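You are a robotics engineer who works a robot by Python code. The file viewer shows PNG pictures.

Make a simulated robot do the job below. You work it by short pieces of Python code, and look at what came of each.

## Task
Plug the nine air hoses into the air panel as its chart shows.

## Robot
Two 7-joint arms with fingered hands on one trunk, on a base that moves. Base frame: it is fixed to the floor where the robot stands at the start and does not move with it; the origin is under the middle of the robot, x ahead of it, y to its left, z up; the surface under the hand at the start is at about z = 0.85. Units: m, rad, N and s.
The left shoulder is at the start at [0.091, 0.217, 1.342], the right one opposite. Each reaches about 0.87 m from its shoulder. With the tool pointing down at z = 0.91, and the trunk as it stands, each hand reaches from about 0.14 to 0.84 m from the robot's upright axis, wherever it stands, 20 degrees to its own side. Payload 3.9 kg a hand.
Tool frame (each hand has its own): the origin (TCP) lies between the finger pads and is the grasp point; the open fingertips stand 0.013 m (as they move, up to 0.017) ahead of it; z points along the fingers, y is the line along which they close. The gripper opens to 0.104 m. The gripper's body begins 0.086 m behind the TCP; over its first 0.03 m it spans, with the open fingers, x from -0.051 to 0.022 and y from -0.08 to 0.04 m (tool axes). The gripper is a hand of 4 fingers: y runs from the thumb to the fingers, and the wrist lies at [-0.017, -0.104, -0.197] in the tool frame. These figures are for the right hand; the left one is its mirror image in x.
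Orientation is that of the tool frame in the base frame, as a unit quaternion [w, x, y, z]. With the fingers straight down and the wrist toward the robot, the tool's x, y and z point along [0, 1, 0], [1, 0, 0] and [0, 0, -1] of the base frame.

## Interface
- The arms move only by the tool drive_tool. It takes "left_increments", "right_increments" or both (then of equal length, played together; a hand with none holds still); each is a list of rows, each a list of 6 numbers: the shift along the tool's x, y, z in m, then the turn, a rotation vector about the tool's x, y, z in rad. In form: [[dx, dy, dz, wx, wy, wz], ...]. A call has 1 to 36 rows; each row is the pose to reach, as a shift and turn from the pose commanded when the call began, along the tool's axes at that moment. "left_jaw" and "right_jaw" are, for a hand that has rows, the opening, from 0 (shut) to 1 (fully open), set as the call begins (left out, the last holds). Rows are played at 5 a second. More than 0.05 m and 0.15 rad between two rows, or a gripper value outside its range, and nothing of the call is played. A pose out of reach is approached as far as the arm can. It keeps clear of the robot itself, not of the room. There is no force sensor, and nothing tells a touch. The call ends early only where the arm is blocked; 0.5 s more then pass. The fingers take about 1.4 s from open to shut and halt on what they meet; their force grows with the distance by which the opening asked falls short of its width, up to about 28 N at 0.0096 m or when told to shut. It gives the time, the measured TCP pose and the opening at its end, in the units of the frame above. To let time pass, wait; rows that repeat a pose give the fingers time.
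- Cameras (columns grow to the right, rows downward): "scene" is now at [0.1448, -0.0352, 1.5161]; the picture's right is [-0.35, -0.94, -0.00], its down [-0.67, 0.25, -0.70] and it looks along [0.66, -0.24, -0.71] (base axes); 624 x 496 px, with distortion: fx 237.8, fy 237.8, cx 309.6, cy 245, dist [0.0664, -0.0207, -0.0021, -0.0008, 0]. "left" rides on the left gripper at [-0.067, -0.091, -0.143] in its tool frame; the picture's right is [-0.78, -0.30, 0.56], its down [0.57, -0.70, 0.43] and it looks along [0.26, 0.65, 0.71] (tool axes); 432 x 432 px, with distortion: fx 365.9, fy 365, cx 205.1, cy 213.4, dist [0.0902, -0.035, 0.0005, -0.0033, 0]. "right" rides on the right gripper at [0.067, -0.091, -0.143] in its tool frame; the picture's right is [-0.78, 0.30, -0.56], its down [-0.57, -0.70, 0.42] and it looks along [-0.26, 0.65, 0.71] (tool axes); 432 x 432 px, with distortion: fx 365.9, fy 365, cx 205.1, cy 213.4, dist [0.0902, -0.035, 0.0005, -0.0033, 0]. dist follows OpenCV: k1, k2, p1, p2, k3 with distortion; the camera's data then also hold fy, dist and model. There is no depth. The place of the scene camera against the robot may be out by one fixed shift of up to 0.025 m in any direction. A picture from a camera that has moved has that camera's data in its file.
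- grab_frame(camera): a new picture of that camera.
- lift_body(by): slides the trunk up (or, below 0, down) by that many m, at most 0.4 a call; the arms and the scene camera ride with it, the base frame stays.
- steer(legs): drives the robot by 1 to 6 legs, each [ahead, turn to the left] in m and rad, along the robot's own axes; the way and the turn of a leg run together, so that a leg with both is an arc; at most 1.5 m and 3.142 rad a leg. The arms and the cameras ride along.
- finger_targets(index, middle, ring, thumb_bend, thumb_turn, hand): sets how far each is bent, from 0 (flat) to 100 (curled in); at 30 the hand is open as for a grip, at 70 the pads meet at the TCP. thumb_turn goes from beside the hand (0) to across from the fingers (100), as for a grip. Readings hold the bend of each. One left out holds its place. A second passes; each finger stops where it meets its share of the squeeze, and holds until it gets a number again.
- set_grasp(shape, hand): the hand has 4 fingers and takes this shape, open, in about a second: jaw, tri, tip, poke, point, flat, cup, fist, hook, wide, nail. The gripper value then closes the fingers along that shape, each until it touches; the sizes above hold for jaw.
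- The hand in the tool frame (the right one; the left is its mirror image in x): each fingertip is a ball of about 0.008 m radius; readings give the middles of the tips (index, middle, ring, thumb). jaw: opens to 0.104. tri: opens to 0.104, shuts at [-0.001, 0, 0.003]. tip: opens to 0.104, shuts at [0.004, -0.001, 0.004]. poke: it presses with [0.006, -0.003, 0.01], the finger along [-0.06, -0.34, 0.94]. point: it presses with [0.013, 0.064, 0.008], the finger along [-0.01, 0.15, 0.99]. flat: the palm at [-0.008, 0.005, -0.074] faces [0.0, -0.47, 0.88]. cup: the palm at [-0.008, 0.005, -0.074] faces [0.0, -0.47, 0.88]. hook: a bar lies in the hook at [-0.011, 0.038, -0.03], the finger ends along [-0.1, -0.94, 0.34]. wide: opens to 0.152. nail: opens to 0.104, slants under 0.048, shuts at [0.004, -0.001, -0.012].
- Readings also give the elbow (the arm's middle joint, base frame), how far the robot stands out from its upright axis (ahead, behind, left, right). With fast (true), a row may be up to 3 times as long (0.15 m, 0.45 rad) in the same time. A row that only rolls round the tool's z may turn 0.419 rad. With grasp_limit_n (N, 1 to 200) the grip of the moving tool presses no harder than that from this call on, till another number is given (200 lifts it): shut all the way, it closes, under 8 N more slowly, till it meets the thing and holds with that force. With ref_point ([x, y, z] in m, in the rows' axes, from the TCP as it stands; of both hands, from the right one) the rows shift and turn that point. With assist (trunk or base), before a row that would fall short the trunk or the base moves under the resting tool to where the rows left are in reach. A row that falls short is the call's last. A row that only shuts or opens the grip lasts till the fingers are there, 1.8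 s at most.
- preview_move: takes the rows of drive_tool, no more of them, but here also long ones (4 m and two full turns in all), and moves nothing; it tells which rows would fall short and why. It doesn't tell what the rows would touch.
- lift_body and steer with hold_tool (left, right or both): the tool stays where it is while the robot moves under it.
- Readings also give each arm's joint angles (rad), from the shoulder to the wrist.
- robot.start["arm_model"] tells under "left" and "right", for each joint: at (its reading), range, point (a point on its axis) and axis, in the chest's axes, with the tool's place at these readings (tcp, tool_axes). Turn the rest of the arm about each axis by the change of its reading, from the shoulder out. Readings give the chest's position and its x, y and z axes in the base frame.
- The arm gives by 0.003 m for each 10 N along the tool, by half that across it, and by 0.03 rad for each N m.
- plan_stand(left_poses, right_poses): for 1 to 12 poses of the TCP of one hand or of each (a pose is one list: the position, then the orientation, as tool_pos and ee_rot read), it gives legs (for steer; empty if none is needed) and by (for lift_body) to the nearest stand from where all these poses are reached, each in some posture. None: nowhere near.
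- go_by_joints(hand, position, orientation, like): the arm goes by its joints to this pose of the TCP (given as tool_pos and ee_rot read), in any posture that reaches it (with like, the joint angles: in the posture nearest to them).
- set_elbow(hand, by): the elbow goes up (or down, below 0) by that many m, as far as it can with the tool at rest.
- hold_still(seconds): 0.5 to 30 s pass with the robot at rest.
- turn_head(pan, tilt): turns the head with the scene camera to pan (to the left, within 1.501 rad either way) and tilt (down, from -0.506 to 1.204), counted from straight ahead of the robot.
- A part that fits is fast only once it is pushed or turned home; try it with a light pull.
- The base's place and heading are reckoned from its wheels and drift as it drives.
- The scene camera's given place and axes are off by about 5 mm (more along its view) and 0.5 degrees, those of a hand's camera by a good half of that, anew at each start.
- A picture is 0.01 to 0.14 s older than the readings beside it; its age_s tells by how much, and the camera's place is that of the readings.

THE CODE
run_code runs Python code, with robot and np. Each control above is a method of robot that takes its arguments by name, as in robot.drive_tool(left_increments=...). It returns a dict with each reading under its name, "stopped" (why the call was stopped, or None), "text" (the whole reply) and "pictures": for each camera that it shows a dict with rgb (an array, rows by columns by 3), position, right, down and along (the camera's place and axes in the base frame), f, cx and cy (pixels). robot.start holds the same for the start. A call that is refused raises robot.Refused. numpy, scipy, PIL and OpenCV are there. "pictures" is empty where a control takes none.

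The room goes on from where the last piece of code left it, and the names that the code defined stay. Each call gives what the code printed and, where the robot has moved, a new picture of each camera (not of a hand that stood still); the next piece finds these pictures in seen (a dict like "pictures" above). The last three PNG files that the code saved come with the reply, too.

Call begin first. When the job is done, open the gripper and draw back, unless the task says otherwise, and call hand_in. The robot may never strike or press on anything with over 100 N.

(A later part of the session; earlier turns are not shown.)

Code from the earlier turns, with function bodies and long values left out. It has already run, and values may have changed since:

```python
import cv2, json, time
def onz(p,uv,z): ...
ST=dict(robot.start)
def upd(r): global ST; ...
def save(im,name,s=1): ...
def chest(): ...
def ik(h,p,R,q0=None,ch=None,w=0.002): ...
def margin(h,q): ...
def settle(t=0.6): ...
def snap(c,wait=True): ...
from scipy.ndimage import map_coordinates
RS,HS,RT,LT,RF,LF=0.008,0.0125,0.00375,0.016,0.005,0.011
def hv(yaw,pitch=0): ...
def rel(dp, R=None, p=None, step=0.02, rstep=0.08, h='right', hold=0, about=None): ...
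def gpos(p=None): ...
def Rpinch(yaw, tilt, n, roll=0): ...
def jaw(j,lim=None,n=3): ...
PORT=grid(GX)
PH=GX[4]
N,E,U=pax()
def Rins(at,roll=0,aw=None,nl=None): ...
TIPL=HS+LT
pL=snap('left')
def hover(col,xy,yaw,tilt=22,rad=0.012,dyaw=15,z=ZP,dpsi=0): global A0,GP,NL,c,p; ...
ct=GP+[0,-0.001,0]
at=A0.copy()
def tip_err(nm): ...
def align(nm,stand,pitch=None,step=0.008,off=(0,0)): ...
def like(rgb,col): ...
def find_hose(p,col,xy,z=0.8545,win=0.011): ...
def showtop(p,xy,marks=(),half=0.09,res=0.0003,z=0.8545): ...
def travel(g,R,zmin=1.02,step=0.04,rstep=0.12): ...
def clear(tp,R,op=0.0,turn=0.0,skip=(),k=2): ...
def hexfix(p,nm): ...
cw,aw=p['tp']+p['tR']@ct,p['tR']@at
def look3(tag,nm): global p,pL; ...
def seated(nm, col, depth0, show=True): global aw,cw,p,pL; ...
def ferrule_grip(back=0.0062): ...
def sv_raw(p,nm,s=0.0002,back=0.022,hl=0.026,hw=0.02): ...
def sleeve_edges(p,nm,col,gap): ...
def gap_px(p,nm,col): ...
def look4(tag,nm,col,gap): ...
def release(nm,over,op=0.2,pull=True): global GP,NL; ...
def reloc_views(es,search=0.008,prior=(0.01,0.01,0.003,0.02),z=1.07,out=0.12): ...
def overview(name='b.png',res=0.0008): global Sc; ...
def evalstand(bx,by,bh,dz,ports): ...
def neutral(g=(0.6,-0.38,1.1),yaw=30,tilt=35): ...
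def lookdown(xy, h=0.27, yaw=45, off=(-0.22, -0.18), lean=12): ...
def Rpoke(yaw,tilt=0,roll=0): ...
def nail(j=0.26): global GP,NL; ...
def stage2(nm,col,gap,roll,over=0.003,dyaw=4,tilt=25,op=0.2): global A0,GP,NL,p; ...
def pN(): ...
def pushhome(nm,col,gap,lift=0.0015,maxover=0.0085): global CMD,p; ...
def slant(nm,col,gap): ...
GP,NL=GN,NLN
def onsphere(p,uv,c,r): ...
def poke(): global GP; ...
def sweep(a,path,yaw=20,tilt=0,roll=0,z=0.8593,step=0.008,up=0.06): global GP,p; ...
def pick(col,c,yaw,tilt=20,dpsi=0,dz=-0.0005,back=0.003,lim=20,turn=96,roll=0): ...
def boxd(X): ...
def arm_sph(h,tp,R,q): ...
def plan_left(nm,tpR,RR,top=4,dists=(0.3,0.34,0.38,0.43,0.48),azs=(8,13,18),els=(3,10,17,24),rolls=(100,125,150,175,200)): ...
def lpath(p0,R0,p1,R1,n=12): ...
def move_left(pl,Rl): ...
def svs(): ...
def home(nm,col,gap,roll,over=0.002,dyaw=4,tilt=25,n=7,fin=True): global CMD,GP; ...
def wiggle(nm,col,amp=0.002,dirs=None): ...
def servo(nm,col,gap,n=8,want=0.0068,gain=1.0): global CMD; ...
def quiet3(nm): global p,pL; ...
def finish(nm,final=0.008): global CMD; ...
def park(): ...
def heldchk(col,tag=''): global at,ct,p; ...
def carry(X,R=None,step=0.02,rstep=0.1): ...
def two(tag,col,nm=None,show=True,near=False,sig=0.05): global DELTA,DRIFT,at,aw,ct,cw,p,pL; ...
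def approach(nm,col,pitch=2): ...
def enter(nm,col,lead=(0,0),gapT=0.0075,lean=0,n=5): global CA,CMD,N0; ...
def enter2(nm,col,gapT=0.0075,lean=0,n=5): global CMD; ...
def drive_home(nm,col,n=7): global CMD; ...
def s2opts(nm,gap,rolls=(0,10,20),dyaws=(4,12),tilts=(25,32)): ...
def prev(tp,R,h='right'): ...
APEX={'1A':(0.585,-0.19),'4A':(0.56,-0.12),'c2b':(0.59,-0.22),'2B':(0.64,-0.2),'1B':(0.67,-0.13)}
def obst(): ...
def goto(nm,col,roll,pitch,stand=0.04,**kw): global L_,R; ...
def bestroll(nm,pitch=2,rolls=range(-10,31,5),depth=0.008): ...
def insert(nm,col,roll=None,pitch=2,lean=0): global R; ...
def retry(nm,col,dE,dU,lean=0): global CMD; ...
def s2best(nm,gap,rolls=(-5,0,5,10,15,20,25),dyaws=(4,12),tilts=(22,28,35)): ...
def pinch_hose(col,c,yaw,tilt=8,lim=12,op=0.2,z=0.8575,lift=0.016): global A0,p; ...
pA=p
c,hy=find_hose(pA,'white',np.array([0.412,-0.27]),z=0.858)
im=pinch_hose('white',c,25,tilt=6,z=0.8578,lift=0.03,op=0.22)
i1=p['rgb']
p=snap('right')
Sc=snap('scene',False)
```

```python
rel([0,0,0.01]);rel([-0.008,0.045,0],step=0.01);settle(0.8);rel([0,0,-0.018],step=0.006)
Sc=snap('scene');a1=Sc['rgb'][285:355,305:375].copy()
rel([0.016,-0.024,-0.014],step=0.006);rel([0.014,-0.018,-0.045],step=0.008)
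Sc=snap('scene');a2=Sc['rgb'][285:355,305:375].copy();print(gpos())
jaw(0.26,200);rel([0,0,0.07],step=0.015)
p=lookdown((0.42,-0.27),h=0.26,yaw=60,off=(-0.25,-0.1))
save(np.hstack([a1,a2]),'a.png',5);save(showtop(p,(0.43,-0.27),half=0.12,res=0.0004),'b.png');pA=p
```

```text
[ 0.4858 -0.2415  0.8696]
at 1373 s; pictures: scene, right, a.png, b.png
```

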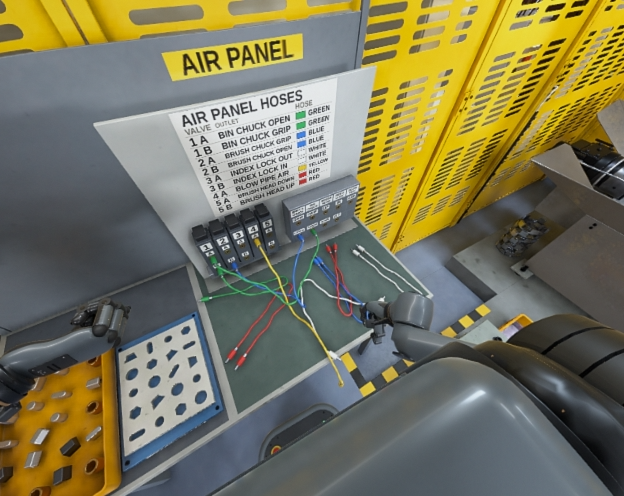

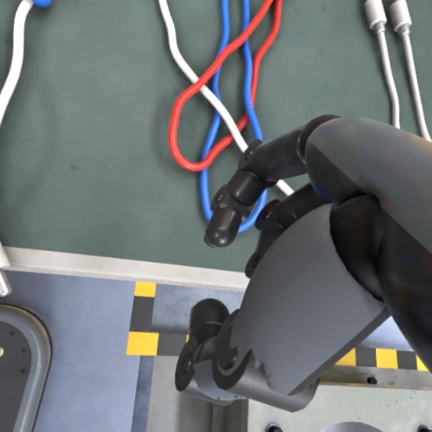

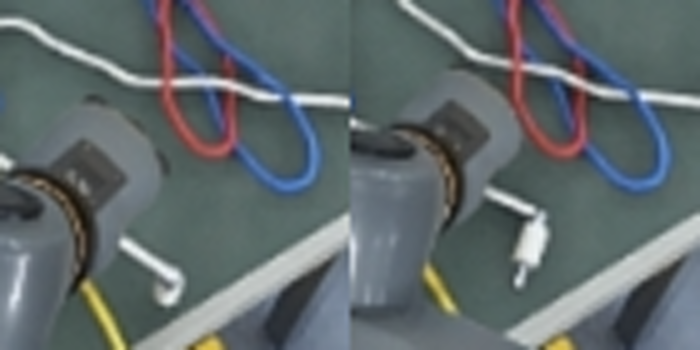

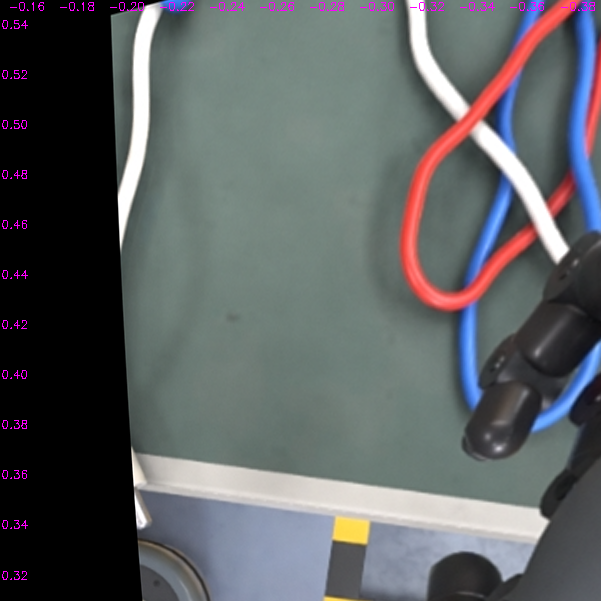

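```python
p=lookdown((0.46,-0.16),h=0.28,yaw=60,off=(-0.25,-0.1))
save(showtop(p,(0.46,-0.15),half=0.15,res=0.0004),'b.png');pA=p
```

```text
at 1377 s; pictures: scene, right, b.png
```

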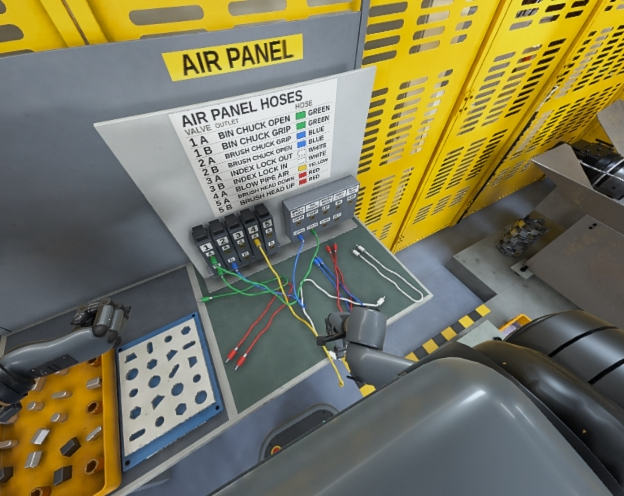

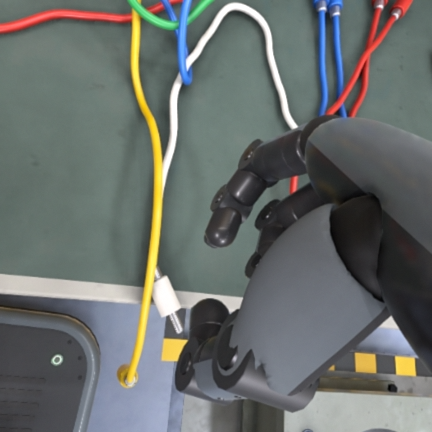

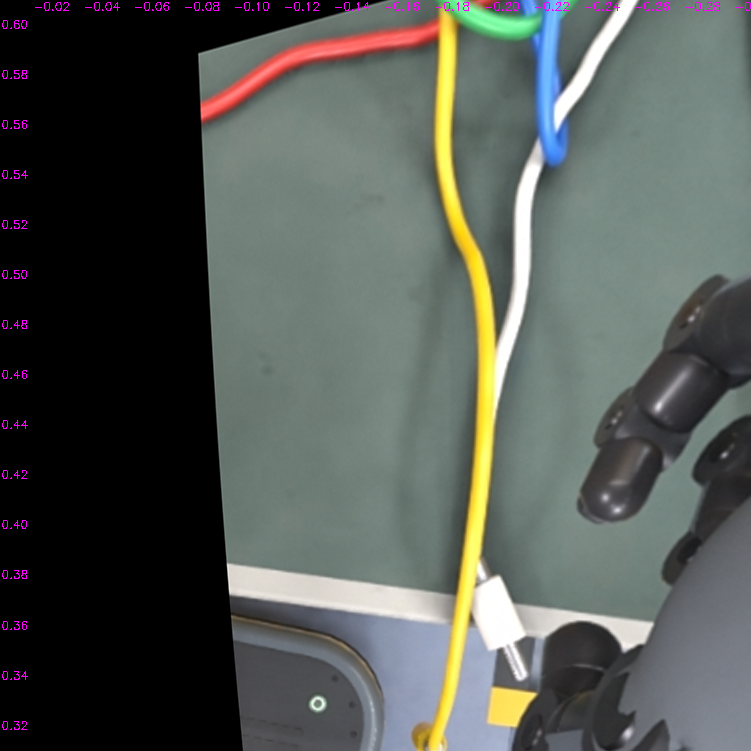

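```python
def hose3d(pA,pB,col,xy,zs=np.arange(0.80,0.93,0.002)):
    o=[]
    for z in zs:
        try: a,ha=find_hose(pA,col,np.array(xy),z=z,win=0.008);b,hb=find_hose(pB,col,a[:2],z=z,win=0.008)
        except Exception: continue
        o.append((abs((b-a)@hv(ha+90))+0.3*abs((b-a)@hv(ha)),a,ha))
    o.sort(key=lambda t:t[0]);return o[0][1],o[0][2],o[0][0]
R=Rpinch(5,6,NL)[0];travel([0.385,-0.215,0.95],R,zmin=0.95);p=snap('right');print(ST['right_joint angles'],p['position'],pA['position'])
for x in(0.47,0.44,0.41): print(hose3d(pA,p,'yellow',(x,-0.19),np.arange(0.85,0.92,0.002)))
save(p['rgb'],'a.png',1.5)
```

```text
[-0.476, 0.194, -0.709, 1.859, -0.712, -1.66, 2.217] [ 0.4481 -0.1384  1.0852] [ 0.3625 -0.1368  1.1301]
(array([ 0.4704, -0.1937,  0.858 ]), np.float64(178.8518094101769), np.float64(0.0049860392905149075))
(array([ 0.4395, -0.1917,  0.864 ]), np.float64(179.75674113180665), np.float64(7.973918929445788e-05))
(array([ 0.4103, -0.1881,  0.872 ]), np.float64(173.62901905435507), np.float64(7.845600909079292e-05))
at 1381 s; pictures: scene, right, a.png
```

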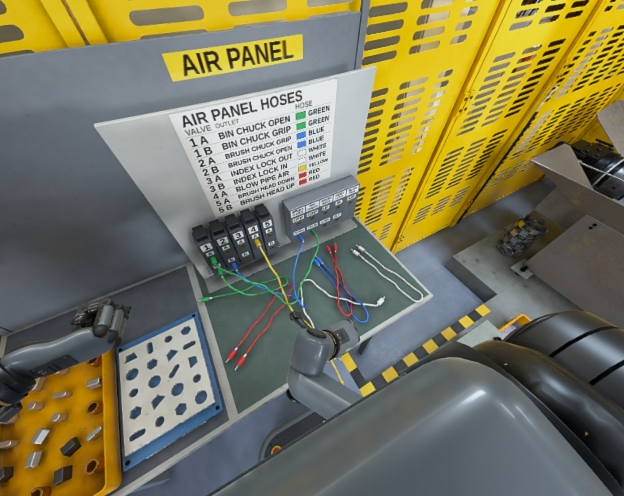

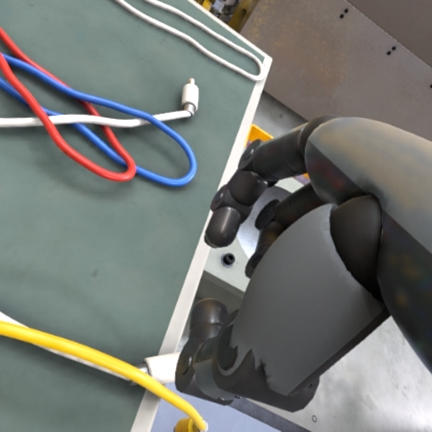

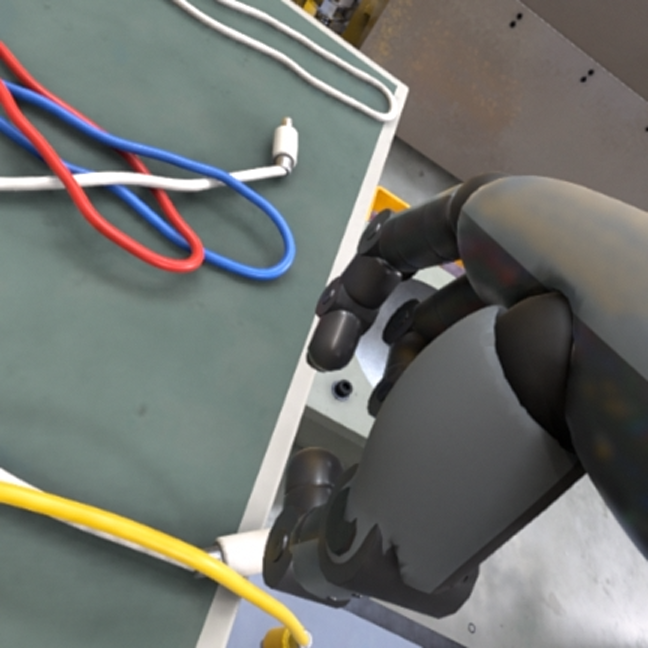

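```python
rel([0.02,0.075,0.0],step=0.025);p=snap('right');print(p['position'])
for x in(0.47,0.44,0.41): print(hose3d(pA,p,'yellow',(x,-0.19),np.arange(0.85,0.93,0.002)))
save(p['rgb'],'a.png',1.5)
```

```text
[ 0.4687 -0.0633  1.0847]
(array([ 0.4702, -0.1911,  0.87  ]), np.float64(-177.8343146941154), np.float64(0.0001910312150516356))
(array([ 0.4396, -0.1885,  0.88  ]), np.float64(179.1039602953906), np.float64(0.0003481794057521199))
(array([ 0.4104, -0.1863,  0.882 ]), np.float64(173.95326256832803), np.float64(0.00014618947793557495))
at 1384 s; pictures: scene, right, a.png
```

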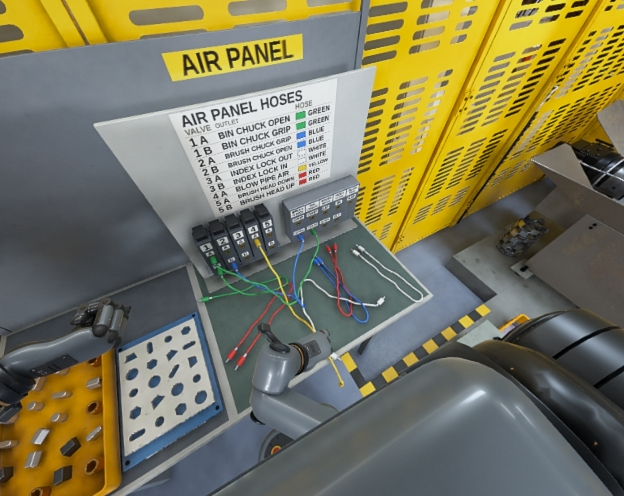

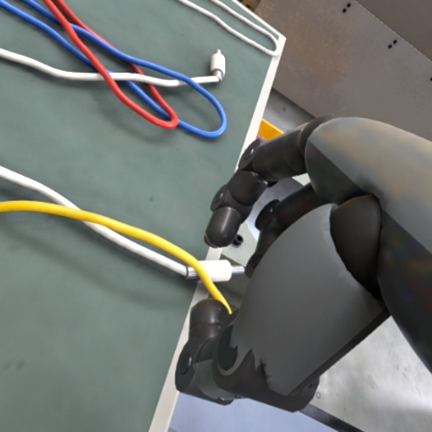

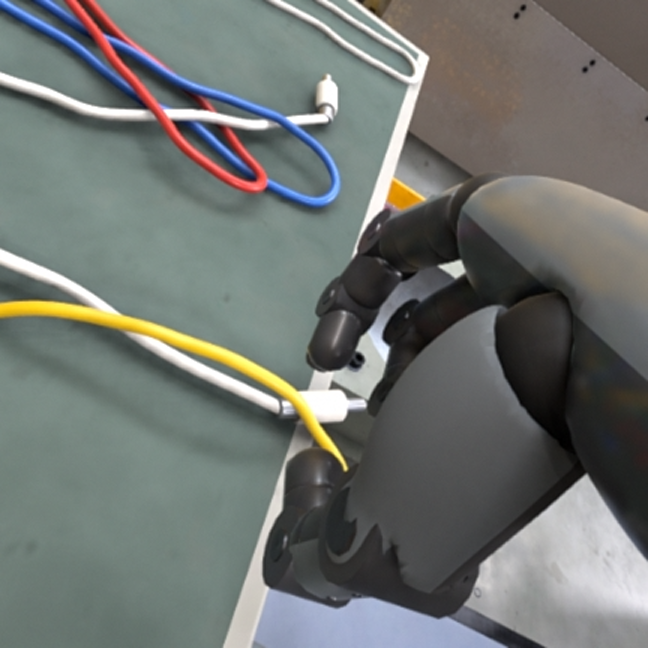

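```python
im=pinch_hose('yellow',(0.43,-0.188),5,tilt=6,z=0.8825,lift=0.035,op=0.24)
rel([0.015,-0.11,0.0],Rpinch(20,6,NL)[0],about=GP,step=0.015);rel([0,0,-0.035],step=0.012)
p=snap('right');i1=p['rgb'];jaw(0.5,200,n=4);rel([0,0,0.06],step=0.015);jaw(0.26,n=1)
p=lookdown((0.46,-0.2),h=0.30,yaw=60,off=(-0.25,-0.1))
save(np.hstack([im,cv2.resize(i1,(300,300))]),'a.png');save(showtop(p,(0.46,-0.2),half=0.16,res=0.0004),'b.png');pA=p
```

```text
clear [(245.6, 'cam', '4A'), (255.9, 'cam', '2B')]
[-0.0013  0.0005  0.0004]
0.0 [ 0.0072  0.0044 -0.0117  0.001  -0.0118 -0.0131] [-0.279, 0.152, -0.775, 1.634, -0.62, -1.693, 2.33]
at 1407 s; pictures: scene, right, a.png, b.png
```

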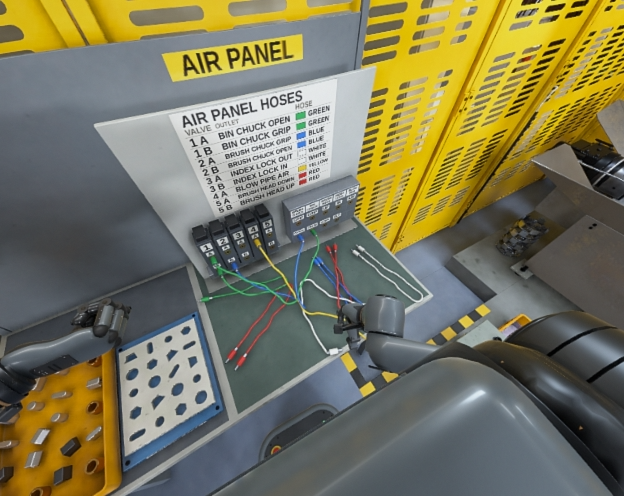

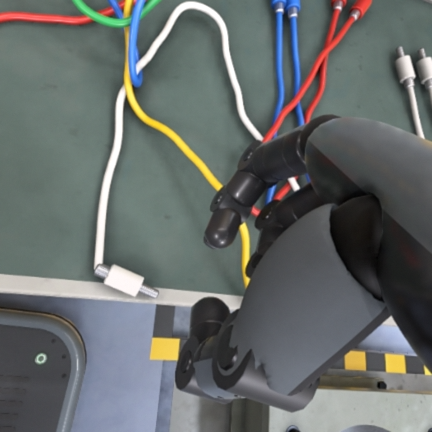

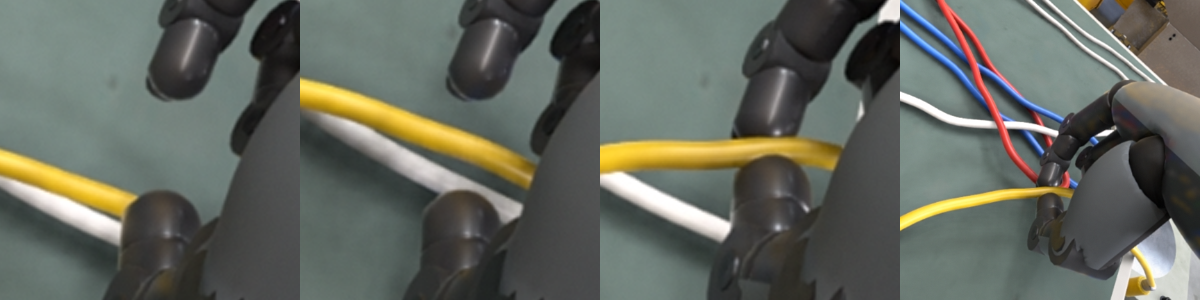

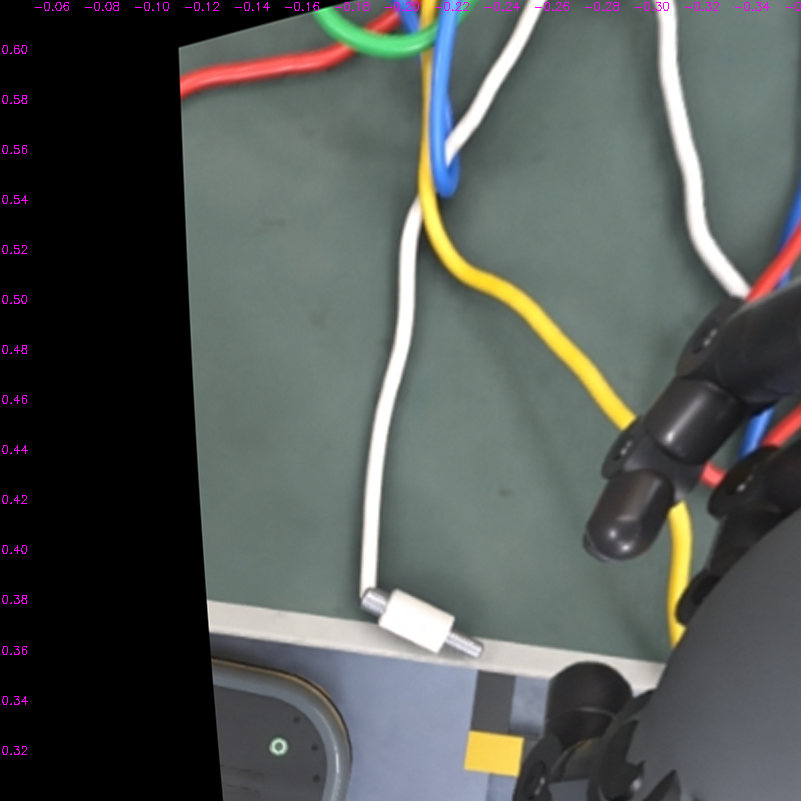

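```python
c,hy=find_hose(pA,'white',np.array([0.445,-0.19]),z=0.858);print(c,hy)
im=pinch_hose('white',c,0,tilt=6,z=0.8578,lift=0.03,op=0.22)
rel([0.012,0.01,0.045],step=0.008);p=snap('right');i1=p['rgb'];Sc=snap('scene',False)
save(np.hstack([im,cv2.resize(i1,(300,300))]),'a.png');print(gpos(p));save(Sc['rgb'][300:380,290:370],'b.png',6)
```

```text
[ 0.4448 -0.1916  0.858 ] 170.98164270737993
clear [(221.2, 'cam', '4A'), (228.5, 'cam', '2B')]
[ 0.0007  0.0011 -0.    ]
0.0 [ 0.0064  0.0037 -0.0118  0.0008 -0.0131 -0.0122] [-0.194, 0.094, -0.738, 1.459, -0.567, -1.663, 2.429]
[ 0.4568 -0.1803  0.9317]
at 1422 s; pictures: scene, right, a.png, b.png
```

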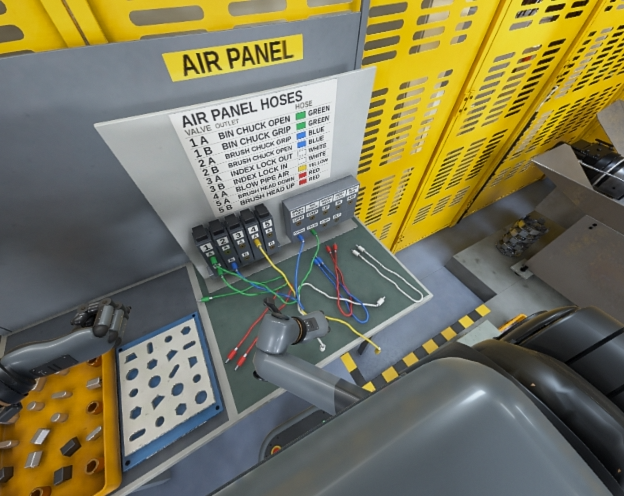

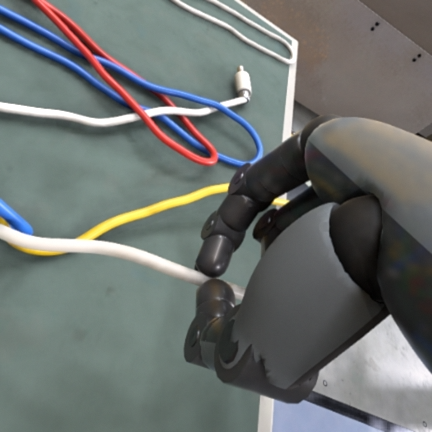

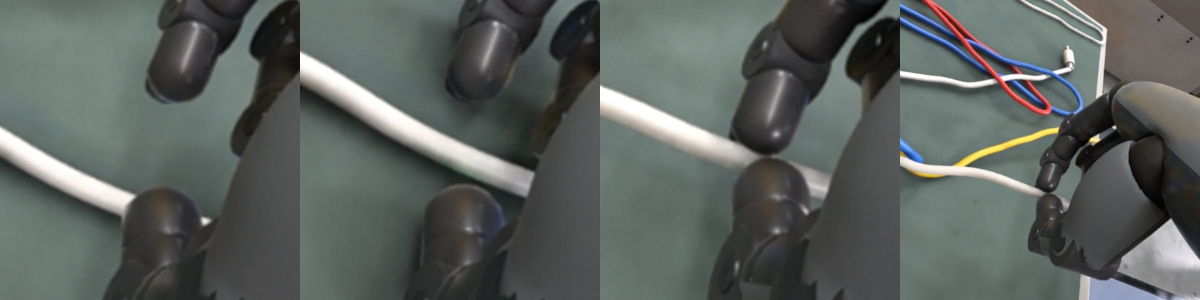

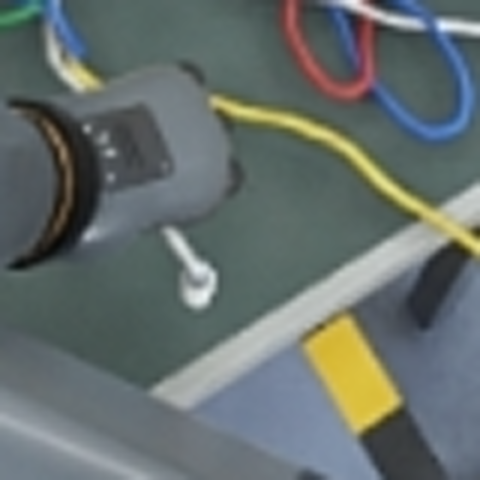

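```python
H=onsphere(Sc,(323.2,345.3),gpos(p),0.064);print(H);H=H[1]
rel([0.014,0.07,0.003],Rpinch(-8,6,NL)[0],about=GP,step=0.012);settle(0.8)
dz=H[2]+0.003-0.899;rel([0,0,-dz],step=0.006)
Sc=snap('scene');a1=Sc['rgb'][320:390,270:340].copy()
rel([0.009,-0.024,-0.012],step=0.006);rel([0.008,-0.02,0.866-gpos()[2]],step=0.008)
Sc=snap('scene');a2=Sc['rgb'][320:390,270:340].copy();print(gpos())
jaw(0.26,200);rel([0,0,0.07],step=0.015)
p=lookdown((0.44,-0.15),h=0.26,yaw=70,off=(-0.25,-0.1))
save(np.hstack([a1,a2]),'a.png',5);save(showtop(p,(0.45,-0.16),half=0.12,res=0.0004),'b.png');pA=p
```

```text
[array([ 0.3935, -0.176 ,  0.9401]), array([ 0.4009, -0.1844,  0.9006])]
[ 0.4875 -0.154   0.866 ]
at 1440 s; pictures: scene, right, a.png, b.png
```

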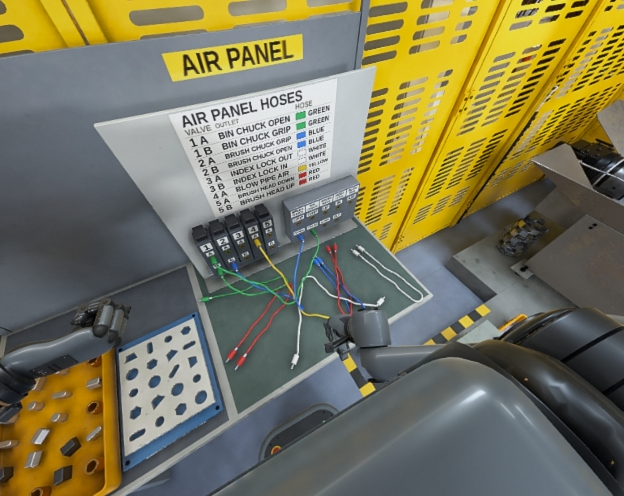

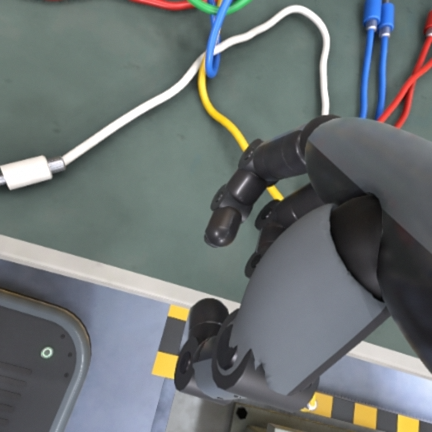

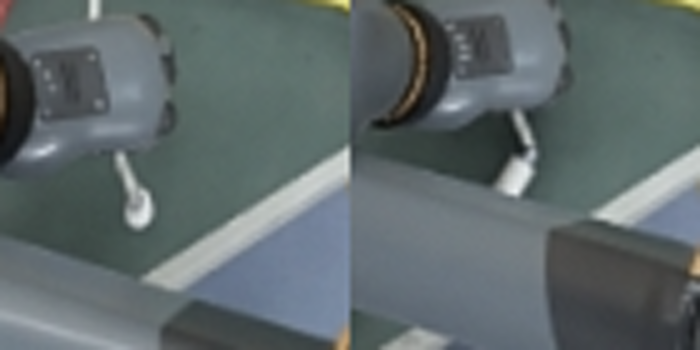

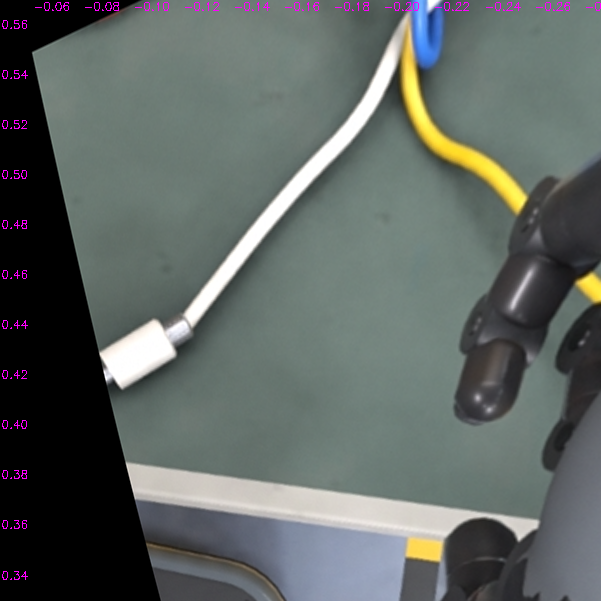

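```python
c=np.array([0.428,-0.093,0.859])
for y_ in(110,120):
    R,_=Rpinch(y_,19,NL);q,e=ik('right',c-R@GP,R);print(y_,q.round(2),round(e,4),margin('right',q).round(2),prev(c+[0,0,0.045]-0.03*hv(120)-R@GP,R)[:120])
c,yaw,sc_=hover('white',c[:2],120,19,dpsi=0)
save(showtop(p,c[:2],half=0.06,marks=[c]),'b.png')
if sc_>0.6: pick('white',c,yaw,19,dpsi=0,back=0.0045,lim=26,turn=97)
```

```text
110 [-0.13  0.69 -1.08  1.65 -0.23 -0.39  1.23] 0.0 0.87 every row is in reach
right fingertips at the last pose, as now bent (base frame): [[0.465, -0.112, 0.903], [0.445, -0.1
120 [-0.04  0.73 -1.13  1.67  0.04 -0.36  0.93] 0.0 0.84 every row is in reach
right fingertips at the last pose, as now bent (base frame): [[0.464, -0.109, 0.903], [0.449, -0.1
hover [ 0.4277 -0.096   0.859 ] 122.1 1.0 [0.021, 0.89, -1.14, 1.845, 0.138, -0.408, 0.949]
clear [(277.2, 'rMCP', '2B'), (278.3, 'rMCP', '4A')] 0.83
down 0.55 [-0.0041 -0.0009 -0.0004] [0.01, 0.768, -1.176, 1.67, 0.086, -0.33, 0.913]
held 0.76 [14.8 -1.9 -8.6] [10. 12.] ahead 4.7 up -2.4 gap 26.3 0.012
[ 0.0081  0.0086 -0.0115  0.0138 -0.0171 -0.0121]
at 1452 s; pictures: scene, right, b.png, a.png
```

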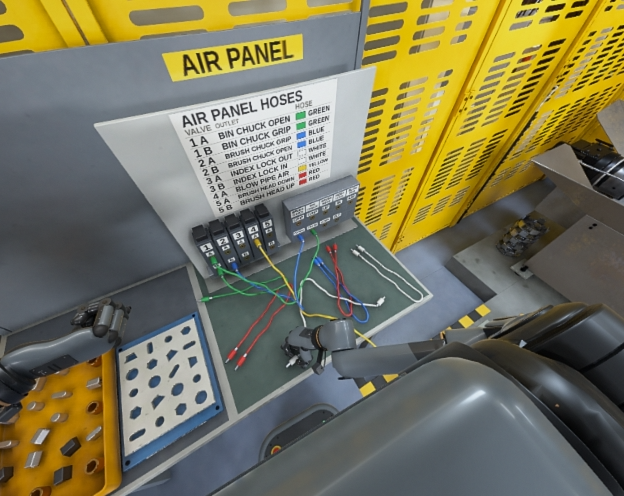

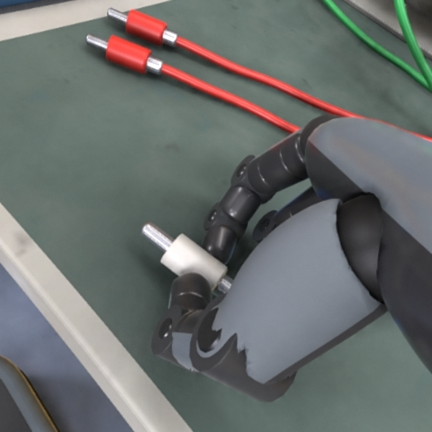

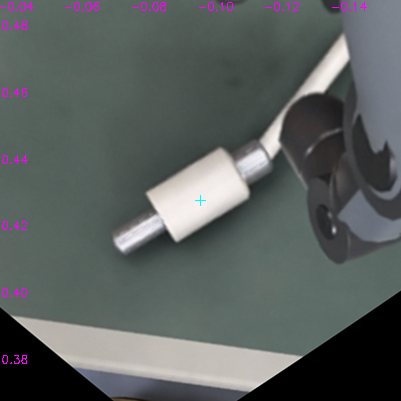

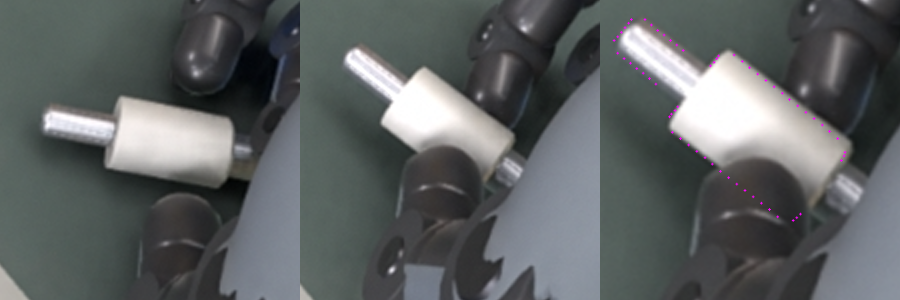

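```python
nm='3B';col='white';hs=[]
carry([0.45,-0.10,0.93],Rins(at,0,hv(105,15)),step=0.015)
carry([0.55,-0.11,1.0],Rins(at,0,hv(55,25)));hs.append(heldchk(col))
carry([0.64,-0.135,1.03],Rins(at,0,hv(10,20)))
upd(robot.lift_body(by=-0.12,hold_tool='right'));print(chest()[0],ST['right_joint angles']);hs.append(heldchk(col))
save(np.hstack(hs),'a.png')
APEX.update({'4A':(0.56,-0.205),'1A':(0.60,-0.17),'c1b':(0.55,-0.215),'2B':(0.58,-0.21)})
for pt in(2,8): bestroll(nm,pt,rolls=range(-20,16,5))
```

```text
held  1456.5 0.78 [ 8.1 17.6] ahead 5.2 up -1.8 gap 26.3 [ 0.544 -0.116  0.999]
[0.1373 0.0421 1.3411] [-0.031, -0.007, -0.668, 1.904, -0.792, -1.415, 1.618]
held  1461.8 0.56 [ 8.7 19.2] ahead 5.1 up -2.0 gap 26.3 [ 0.632 -0.135  1.029]
[((0.2, 'thPP', '2B'), -20), ((2.8, 'thIP', '2B'), -15), ((2.7, 'thIP', '2B'), -10), ((1.7, 'ixMCP', '4A'), -5), ((-4.6, 'ixMCP', '4A'), 0), ((-10.1, 'ixMCP', '4A'), 5), ((-12.8, 'ixMCP', '4A'), 10), ((-10.6, 'ixMCP', '4A'), 15)]
[((-1.6, 'thPP', '2B'), -20), ((0.7, 'thPP', '2B'), -15), ((3.2, 'thIP', '2B'), -10), ((3.1, 'thIP', '2B'), -5), ((-1.8, 'ixMCP', '4A'), 0), ((-5.4, 'ixMCP', '4A'), 5), ((-6.5, 'ixMCP', '4A'), 10), ((-4.9, 'ixMCP', '4A'), 15)]
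at 1462 s; pictures: scene, right, left, a.png
```

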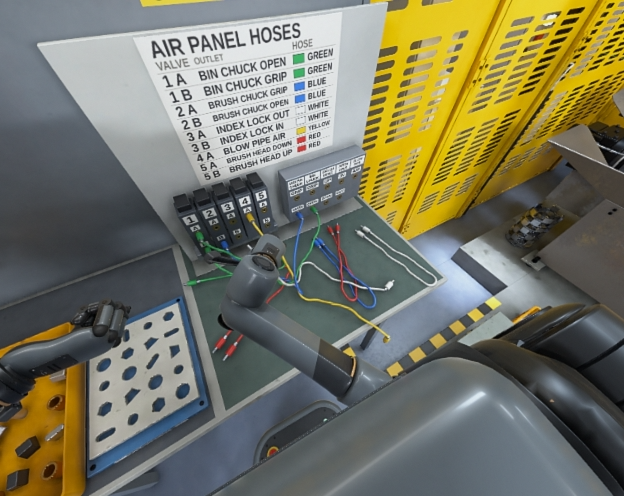

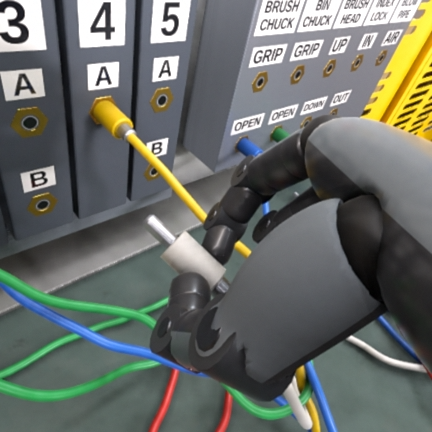

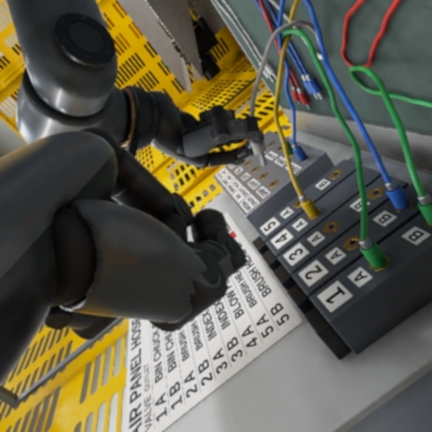

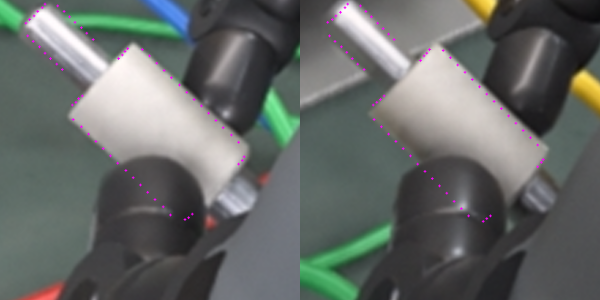

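```python
_like0=like
def like(rgb,col):
    if col!='white': return _like0(rgb,col)
    f=cv2.GaussianBlur(rgb.astype(np.float32),(0,0),0.6);mn=f.min(2);sat=(f.max(2)-mn)/(f.max(2)+25)
    warm=np.clip(((f[...,0]-f[...,2])/(f.max(2)+25)+0.07)/0.05,0,1)
    return np.clip((mn-WLO)/(WHI-WLO),0,1)*np.clip((0.38-sat)/0.12,0,1)*(0.4+0.6*warm)
WLO,WHI=70,125
vs=[];ims=[]
sc_=goto(nm,col,-7,4,stand=0.035,azs=(10,15,20),els=(14,19,24),dists=(0.3,0.34,0.38))
save(np.hstack(ims),'b.png',1.0)
save(np.hstack([(like(q['rgb'],'white')*255).astype(np.uint8) for q in(p,pL)]),'a.png')
```

```text
clear at 8mm [(2.9, 'thIP', '2B'), (4.4, 'ixMCP', '4A'), (6.7, 'ixPIP', 'valves')] margin 0.28
(0.34, 10, 19, 200) [0.068 0.072 0.03 ] 1.12 [ 0.33  0.82 -0.7   1.39 -0.82  0.89 -1.47]
(0.34, 15, 19, 200) [0.074 0.075 0.028] 1.01 [ 0.24  0.81 -0.65  1.51 -0.9   0.77 -1.4 ]
left direct [0.068 0.072 0.023]
standoff 1466.8 3 0 tip [-35.8  -1.7   1.4] dir [5.3 5.4] sc 1.04 [ 6.6 13.8] ahead 4.6 up -0.6 gap 26.3 drift [-3.7  2. ]
[0.557, -0.026, -0.768, 1.141, -0.428, -1.744, 2.023]
at 1467 s; pictures: scene, right, left, b.png, a.png
```

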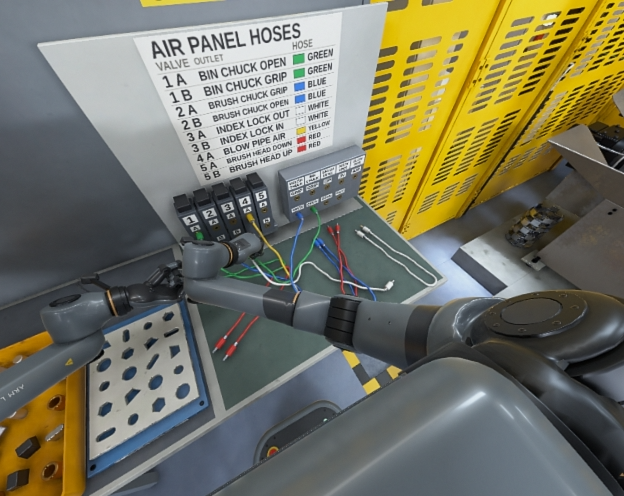

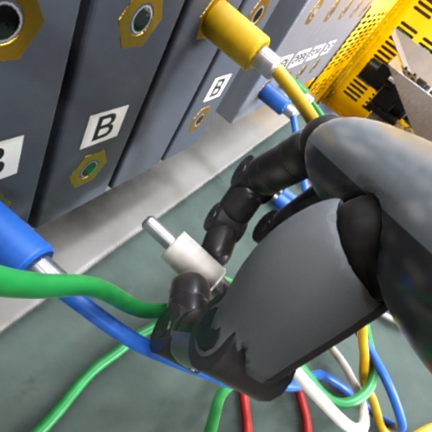

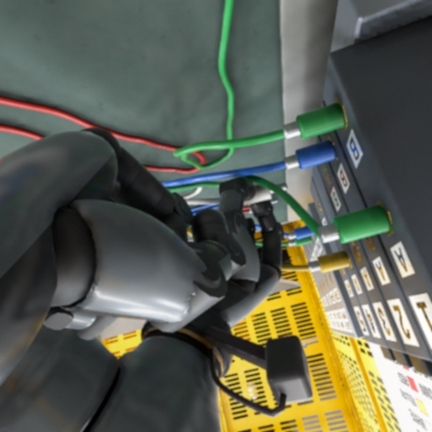

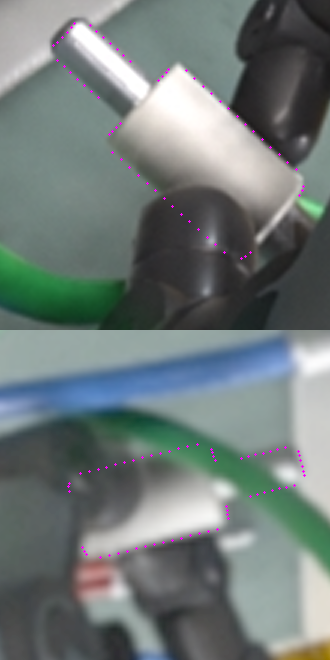

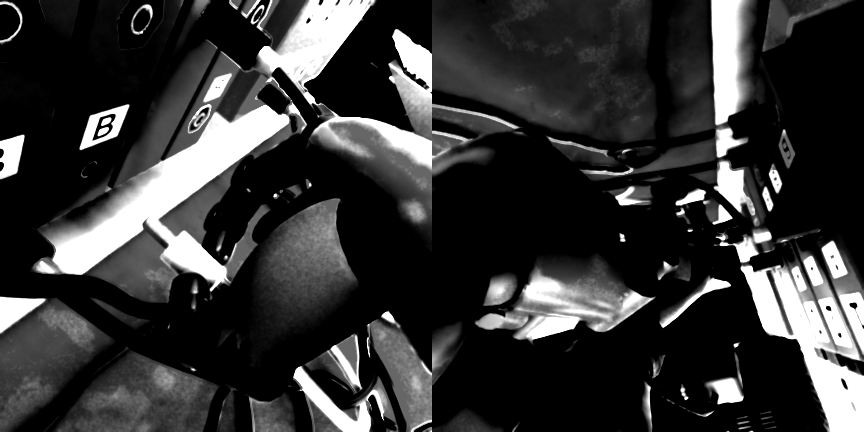

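```python
WLO,WHI=95,150
ims=[];vs=[]
roll=bestroll(nm,3,rolls=range(-14,3,2))
R=Rins(at,roll,hv(np.degrees(PH),3));rel(PORT[nm]-N*0.012-(cw+TIPL*aw),R,p,about=ct+TIPL*at,step=0.008)
two('near',col,nm,near=True);svs()
save(np.hstack(ims),'b.png',1.0);save(np.vstack(vs),'a.png',1.3)
```

```text
[((0.1, 'thPP', '2B'), -14), ((1.6, 'thPP', '2B'), -12), ((0.7, 'cam', 'valves'), -10), ((-1.9, 'cam', 'valves'), -8), ((-3.3, 'cam', 'valves'), -6), ((-3.4, 'cam', 'valves'), -4), ((-3.1, 'cam', 'valves'), -2), ((-4.1, 'ixMCP', '4A'), 0), ((-6.3, 'ixMCP', '4A'), 2)]
near 1469.4 0.0 -0.7 tip [-12.4  -0.9  -0.2] dir [-0.8  3.9] sc 0.84 [ 6.1 14.8] ahead 4.7 up -1.2 gap 26.3 drift [ 0.6 -0.1]
at 1469 s; pictures: scene, right, b.png, a.png
```

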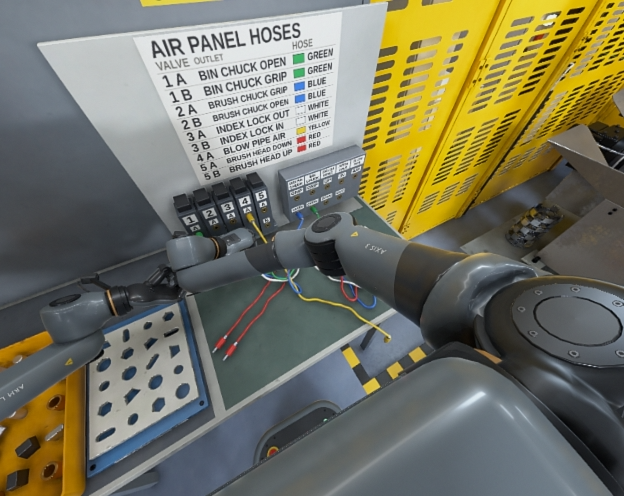

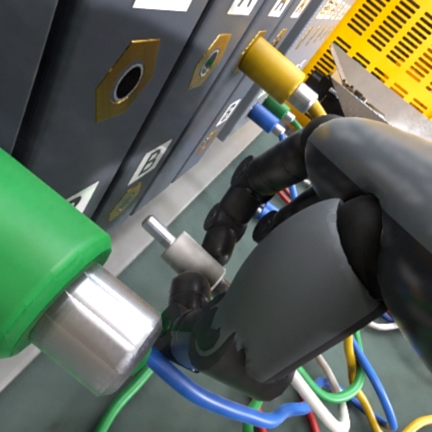

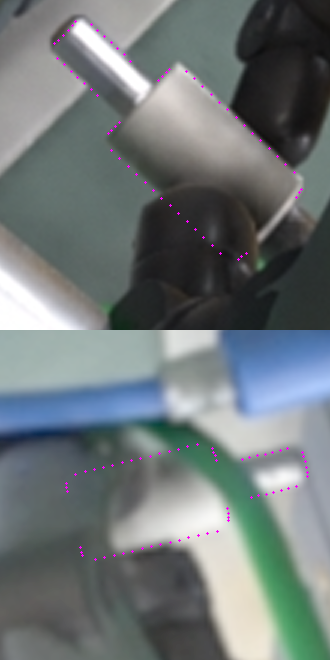

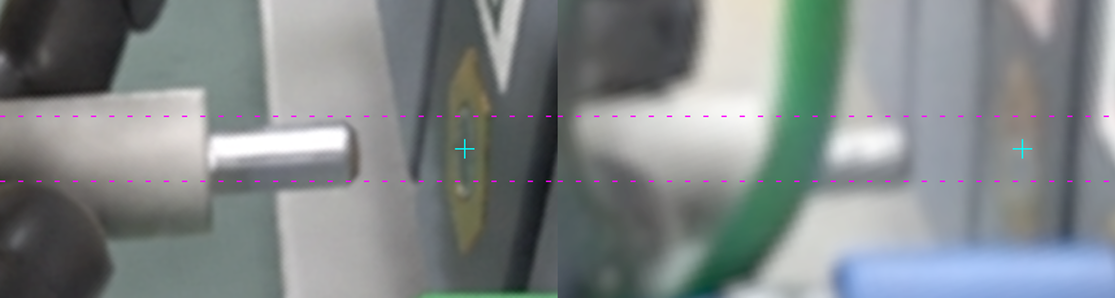

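```python
vs=[]
align(nm,0.0045,None,0.005)
sc_=two('mouth',col,nm,near=True,show=False);svs();e=tip_err(nm)
print(clear(p['tp']+N*(-e[0]+0.003),p['tR'],0,0.008,k=3))
if sc_>0.6 and np.hypot(e[1],e[2])<0.002: g=enter(nm,col,(0,0),lean=5,n=3)
save(np.vstack(vs[:2]+vs[2:][-2:]),'a.png',1.0)
```

```text
mouth 1470.7 -0.6 -0.8 tip [-5.1 -0.4 -0.2] dir [-0.3  4. ] sc 0.77 [ 5.8 14.4] ahead 4.6 up -1.1 gap 26.3 drift [-0.2  0.2]
[(1.9, 'thIP', '2B'), (3.1, 'thPP', '2B'), (7.9, 'cam', 'valves')]
  in: gap 3.4 depth 3.2 over -0.2 lat [-0.1 -1.9] [(2.2, 'thIP', '2B')]
at 1473 s; pictures: scene, right, a.png
```

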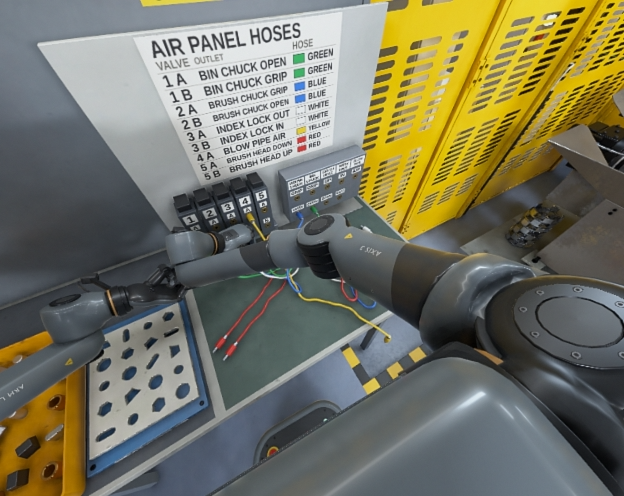

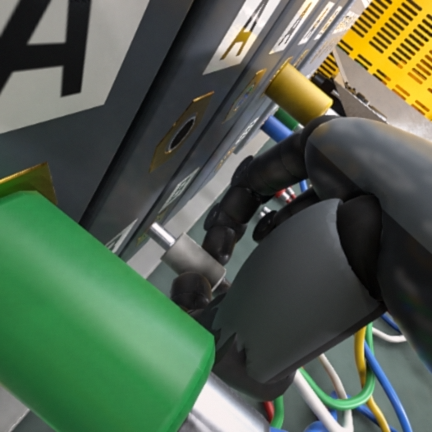

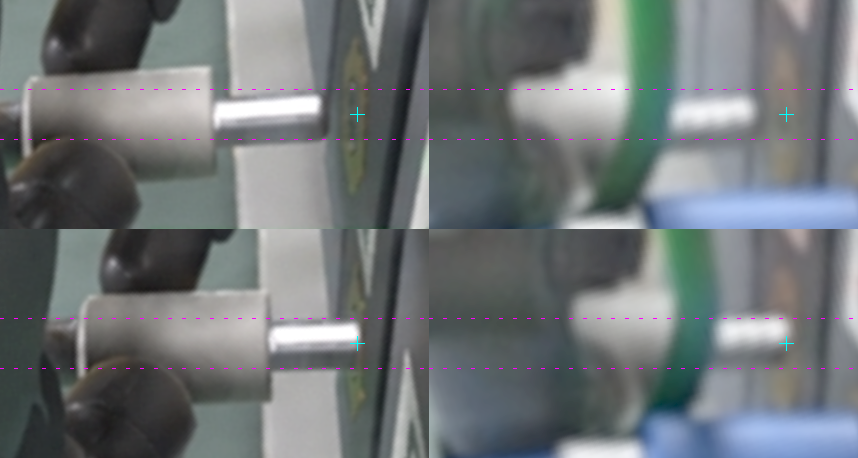

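```python
_gap0=gap_px;_edges0=sleeve_edges
def gap_px(p,nm,col):
    if col!='white': return _gap0(p,nm,col)
    im,gx,k,w=sv_raw(p,nm);im=cv2.GaussianBlur(im.astype(np.float32),(0,0),1)
    v=[]
    for sg in(-1,1):
        a=im[(sg*k>0.0050)&(sg*k<0.0066)].mean(0);b=im[(sg*k>0.0095)&(sg*k<0.0115)].mean(0)
        sat=(a.max(1)-a.min(1))/(a.max(1)+10);v.append(np.abs(a-b).mean(1)*(sat<0.2))
    d=np.maximum(v[0],v[1])*0.5+np.minimum(v[0],v[1])*0.5
    a=im[(np.abs(k)>0.005)&(np.abs(k)<0.0066)].mean(0).mean(1);gr=np.abs(np.gradient(a))
    best=None
    for i in range(20,len(gx)-8):
        if -gx[i]>0.018 or -gx[i]<-0.002: continue
        s=min(d[i-12:i-1].mean(),40)-min(d[i+2:i+8].mean(),40)+gr[i]
        if best is None or s>best[0]: best=(s,-gx[i])
    return round(float(best[1]*1e3),1)
def sleeve_edges(p,nm,col,gap):
    if col!='white': return _edges0(p,nm,col,gap)
    im,gx,k,w=sv_raw(p,nm);L=cv2.GaussianBlur(im.astype(np.float32)/100,(0,0),2);D=np.abs(np.gradient(L,axis=0)).mean(2);D=np.minimum(D,0.08)
    cols=np.nonzero((gx<-gap-0.003)&(gx>-gap-0.023))[0];out=[]
    for sg in(-1,1):
        best=(-9,0,0)
        for sl in np.arange(-0.2,0.2,0.005):
            for o in np.arange(-0.0036,0.0036,0.0002):
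                r=(sg*RS+o+sl*(gx[cols]-gx[cols].mean())-k[0])/0.0002
                v=map_coordinates(D,[r,cols],order=1).mean()-0.01*abs(sl)
                if v>best[0]:best=(v,sl,o)
        out.append((round(float(best[0]),3),round(float(-np.degrees(best[1])),1),round(float(-best[2]*1e3),1)))
    return out
print(gap_px(p,nm,col))
vs=[];g=enter2(nm,col,lean=5,n=3)
save(np.vstack(vs[-3:]),'a.png',1.0)
```

```text
12.0
  in: gap 12.0 depth 3.2 over -0.2 lat [-0.1 -1.9] [(2.2, 'thIP', '2B')]
  in: gap 10.8 depth 5.0 over 2.0 lat [-0.9 -1.2] [(1.0, 'thIP', '2B')]
  in: gap 6.6 depth 9.2 over 0.8 lat [0.3 0.4] [(2.0, 'thIP', '2B')]
at 1476 s; pictures: scene, right, a.png
```

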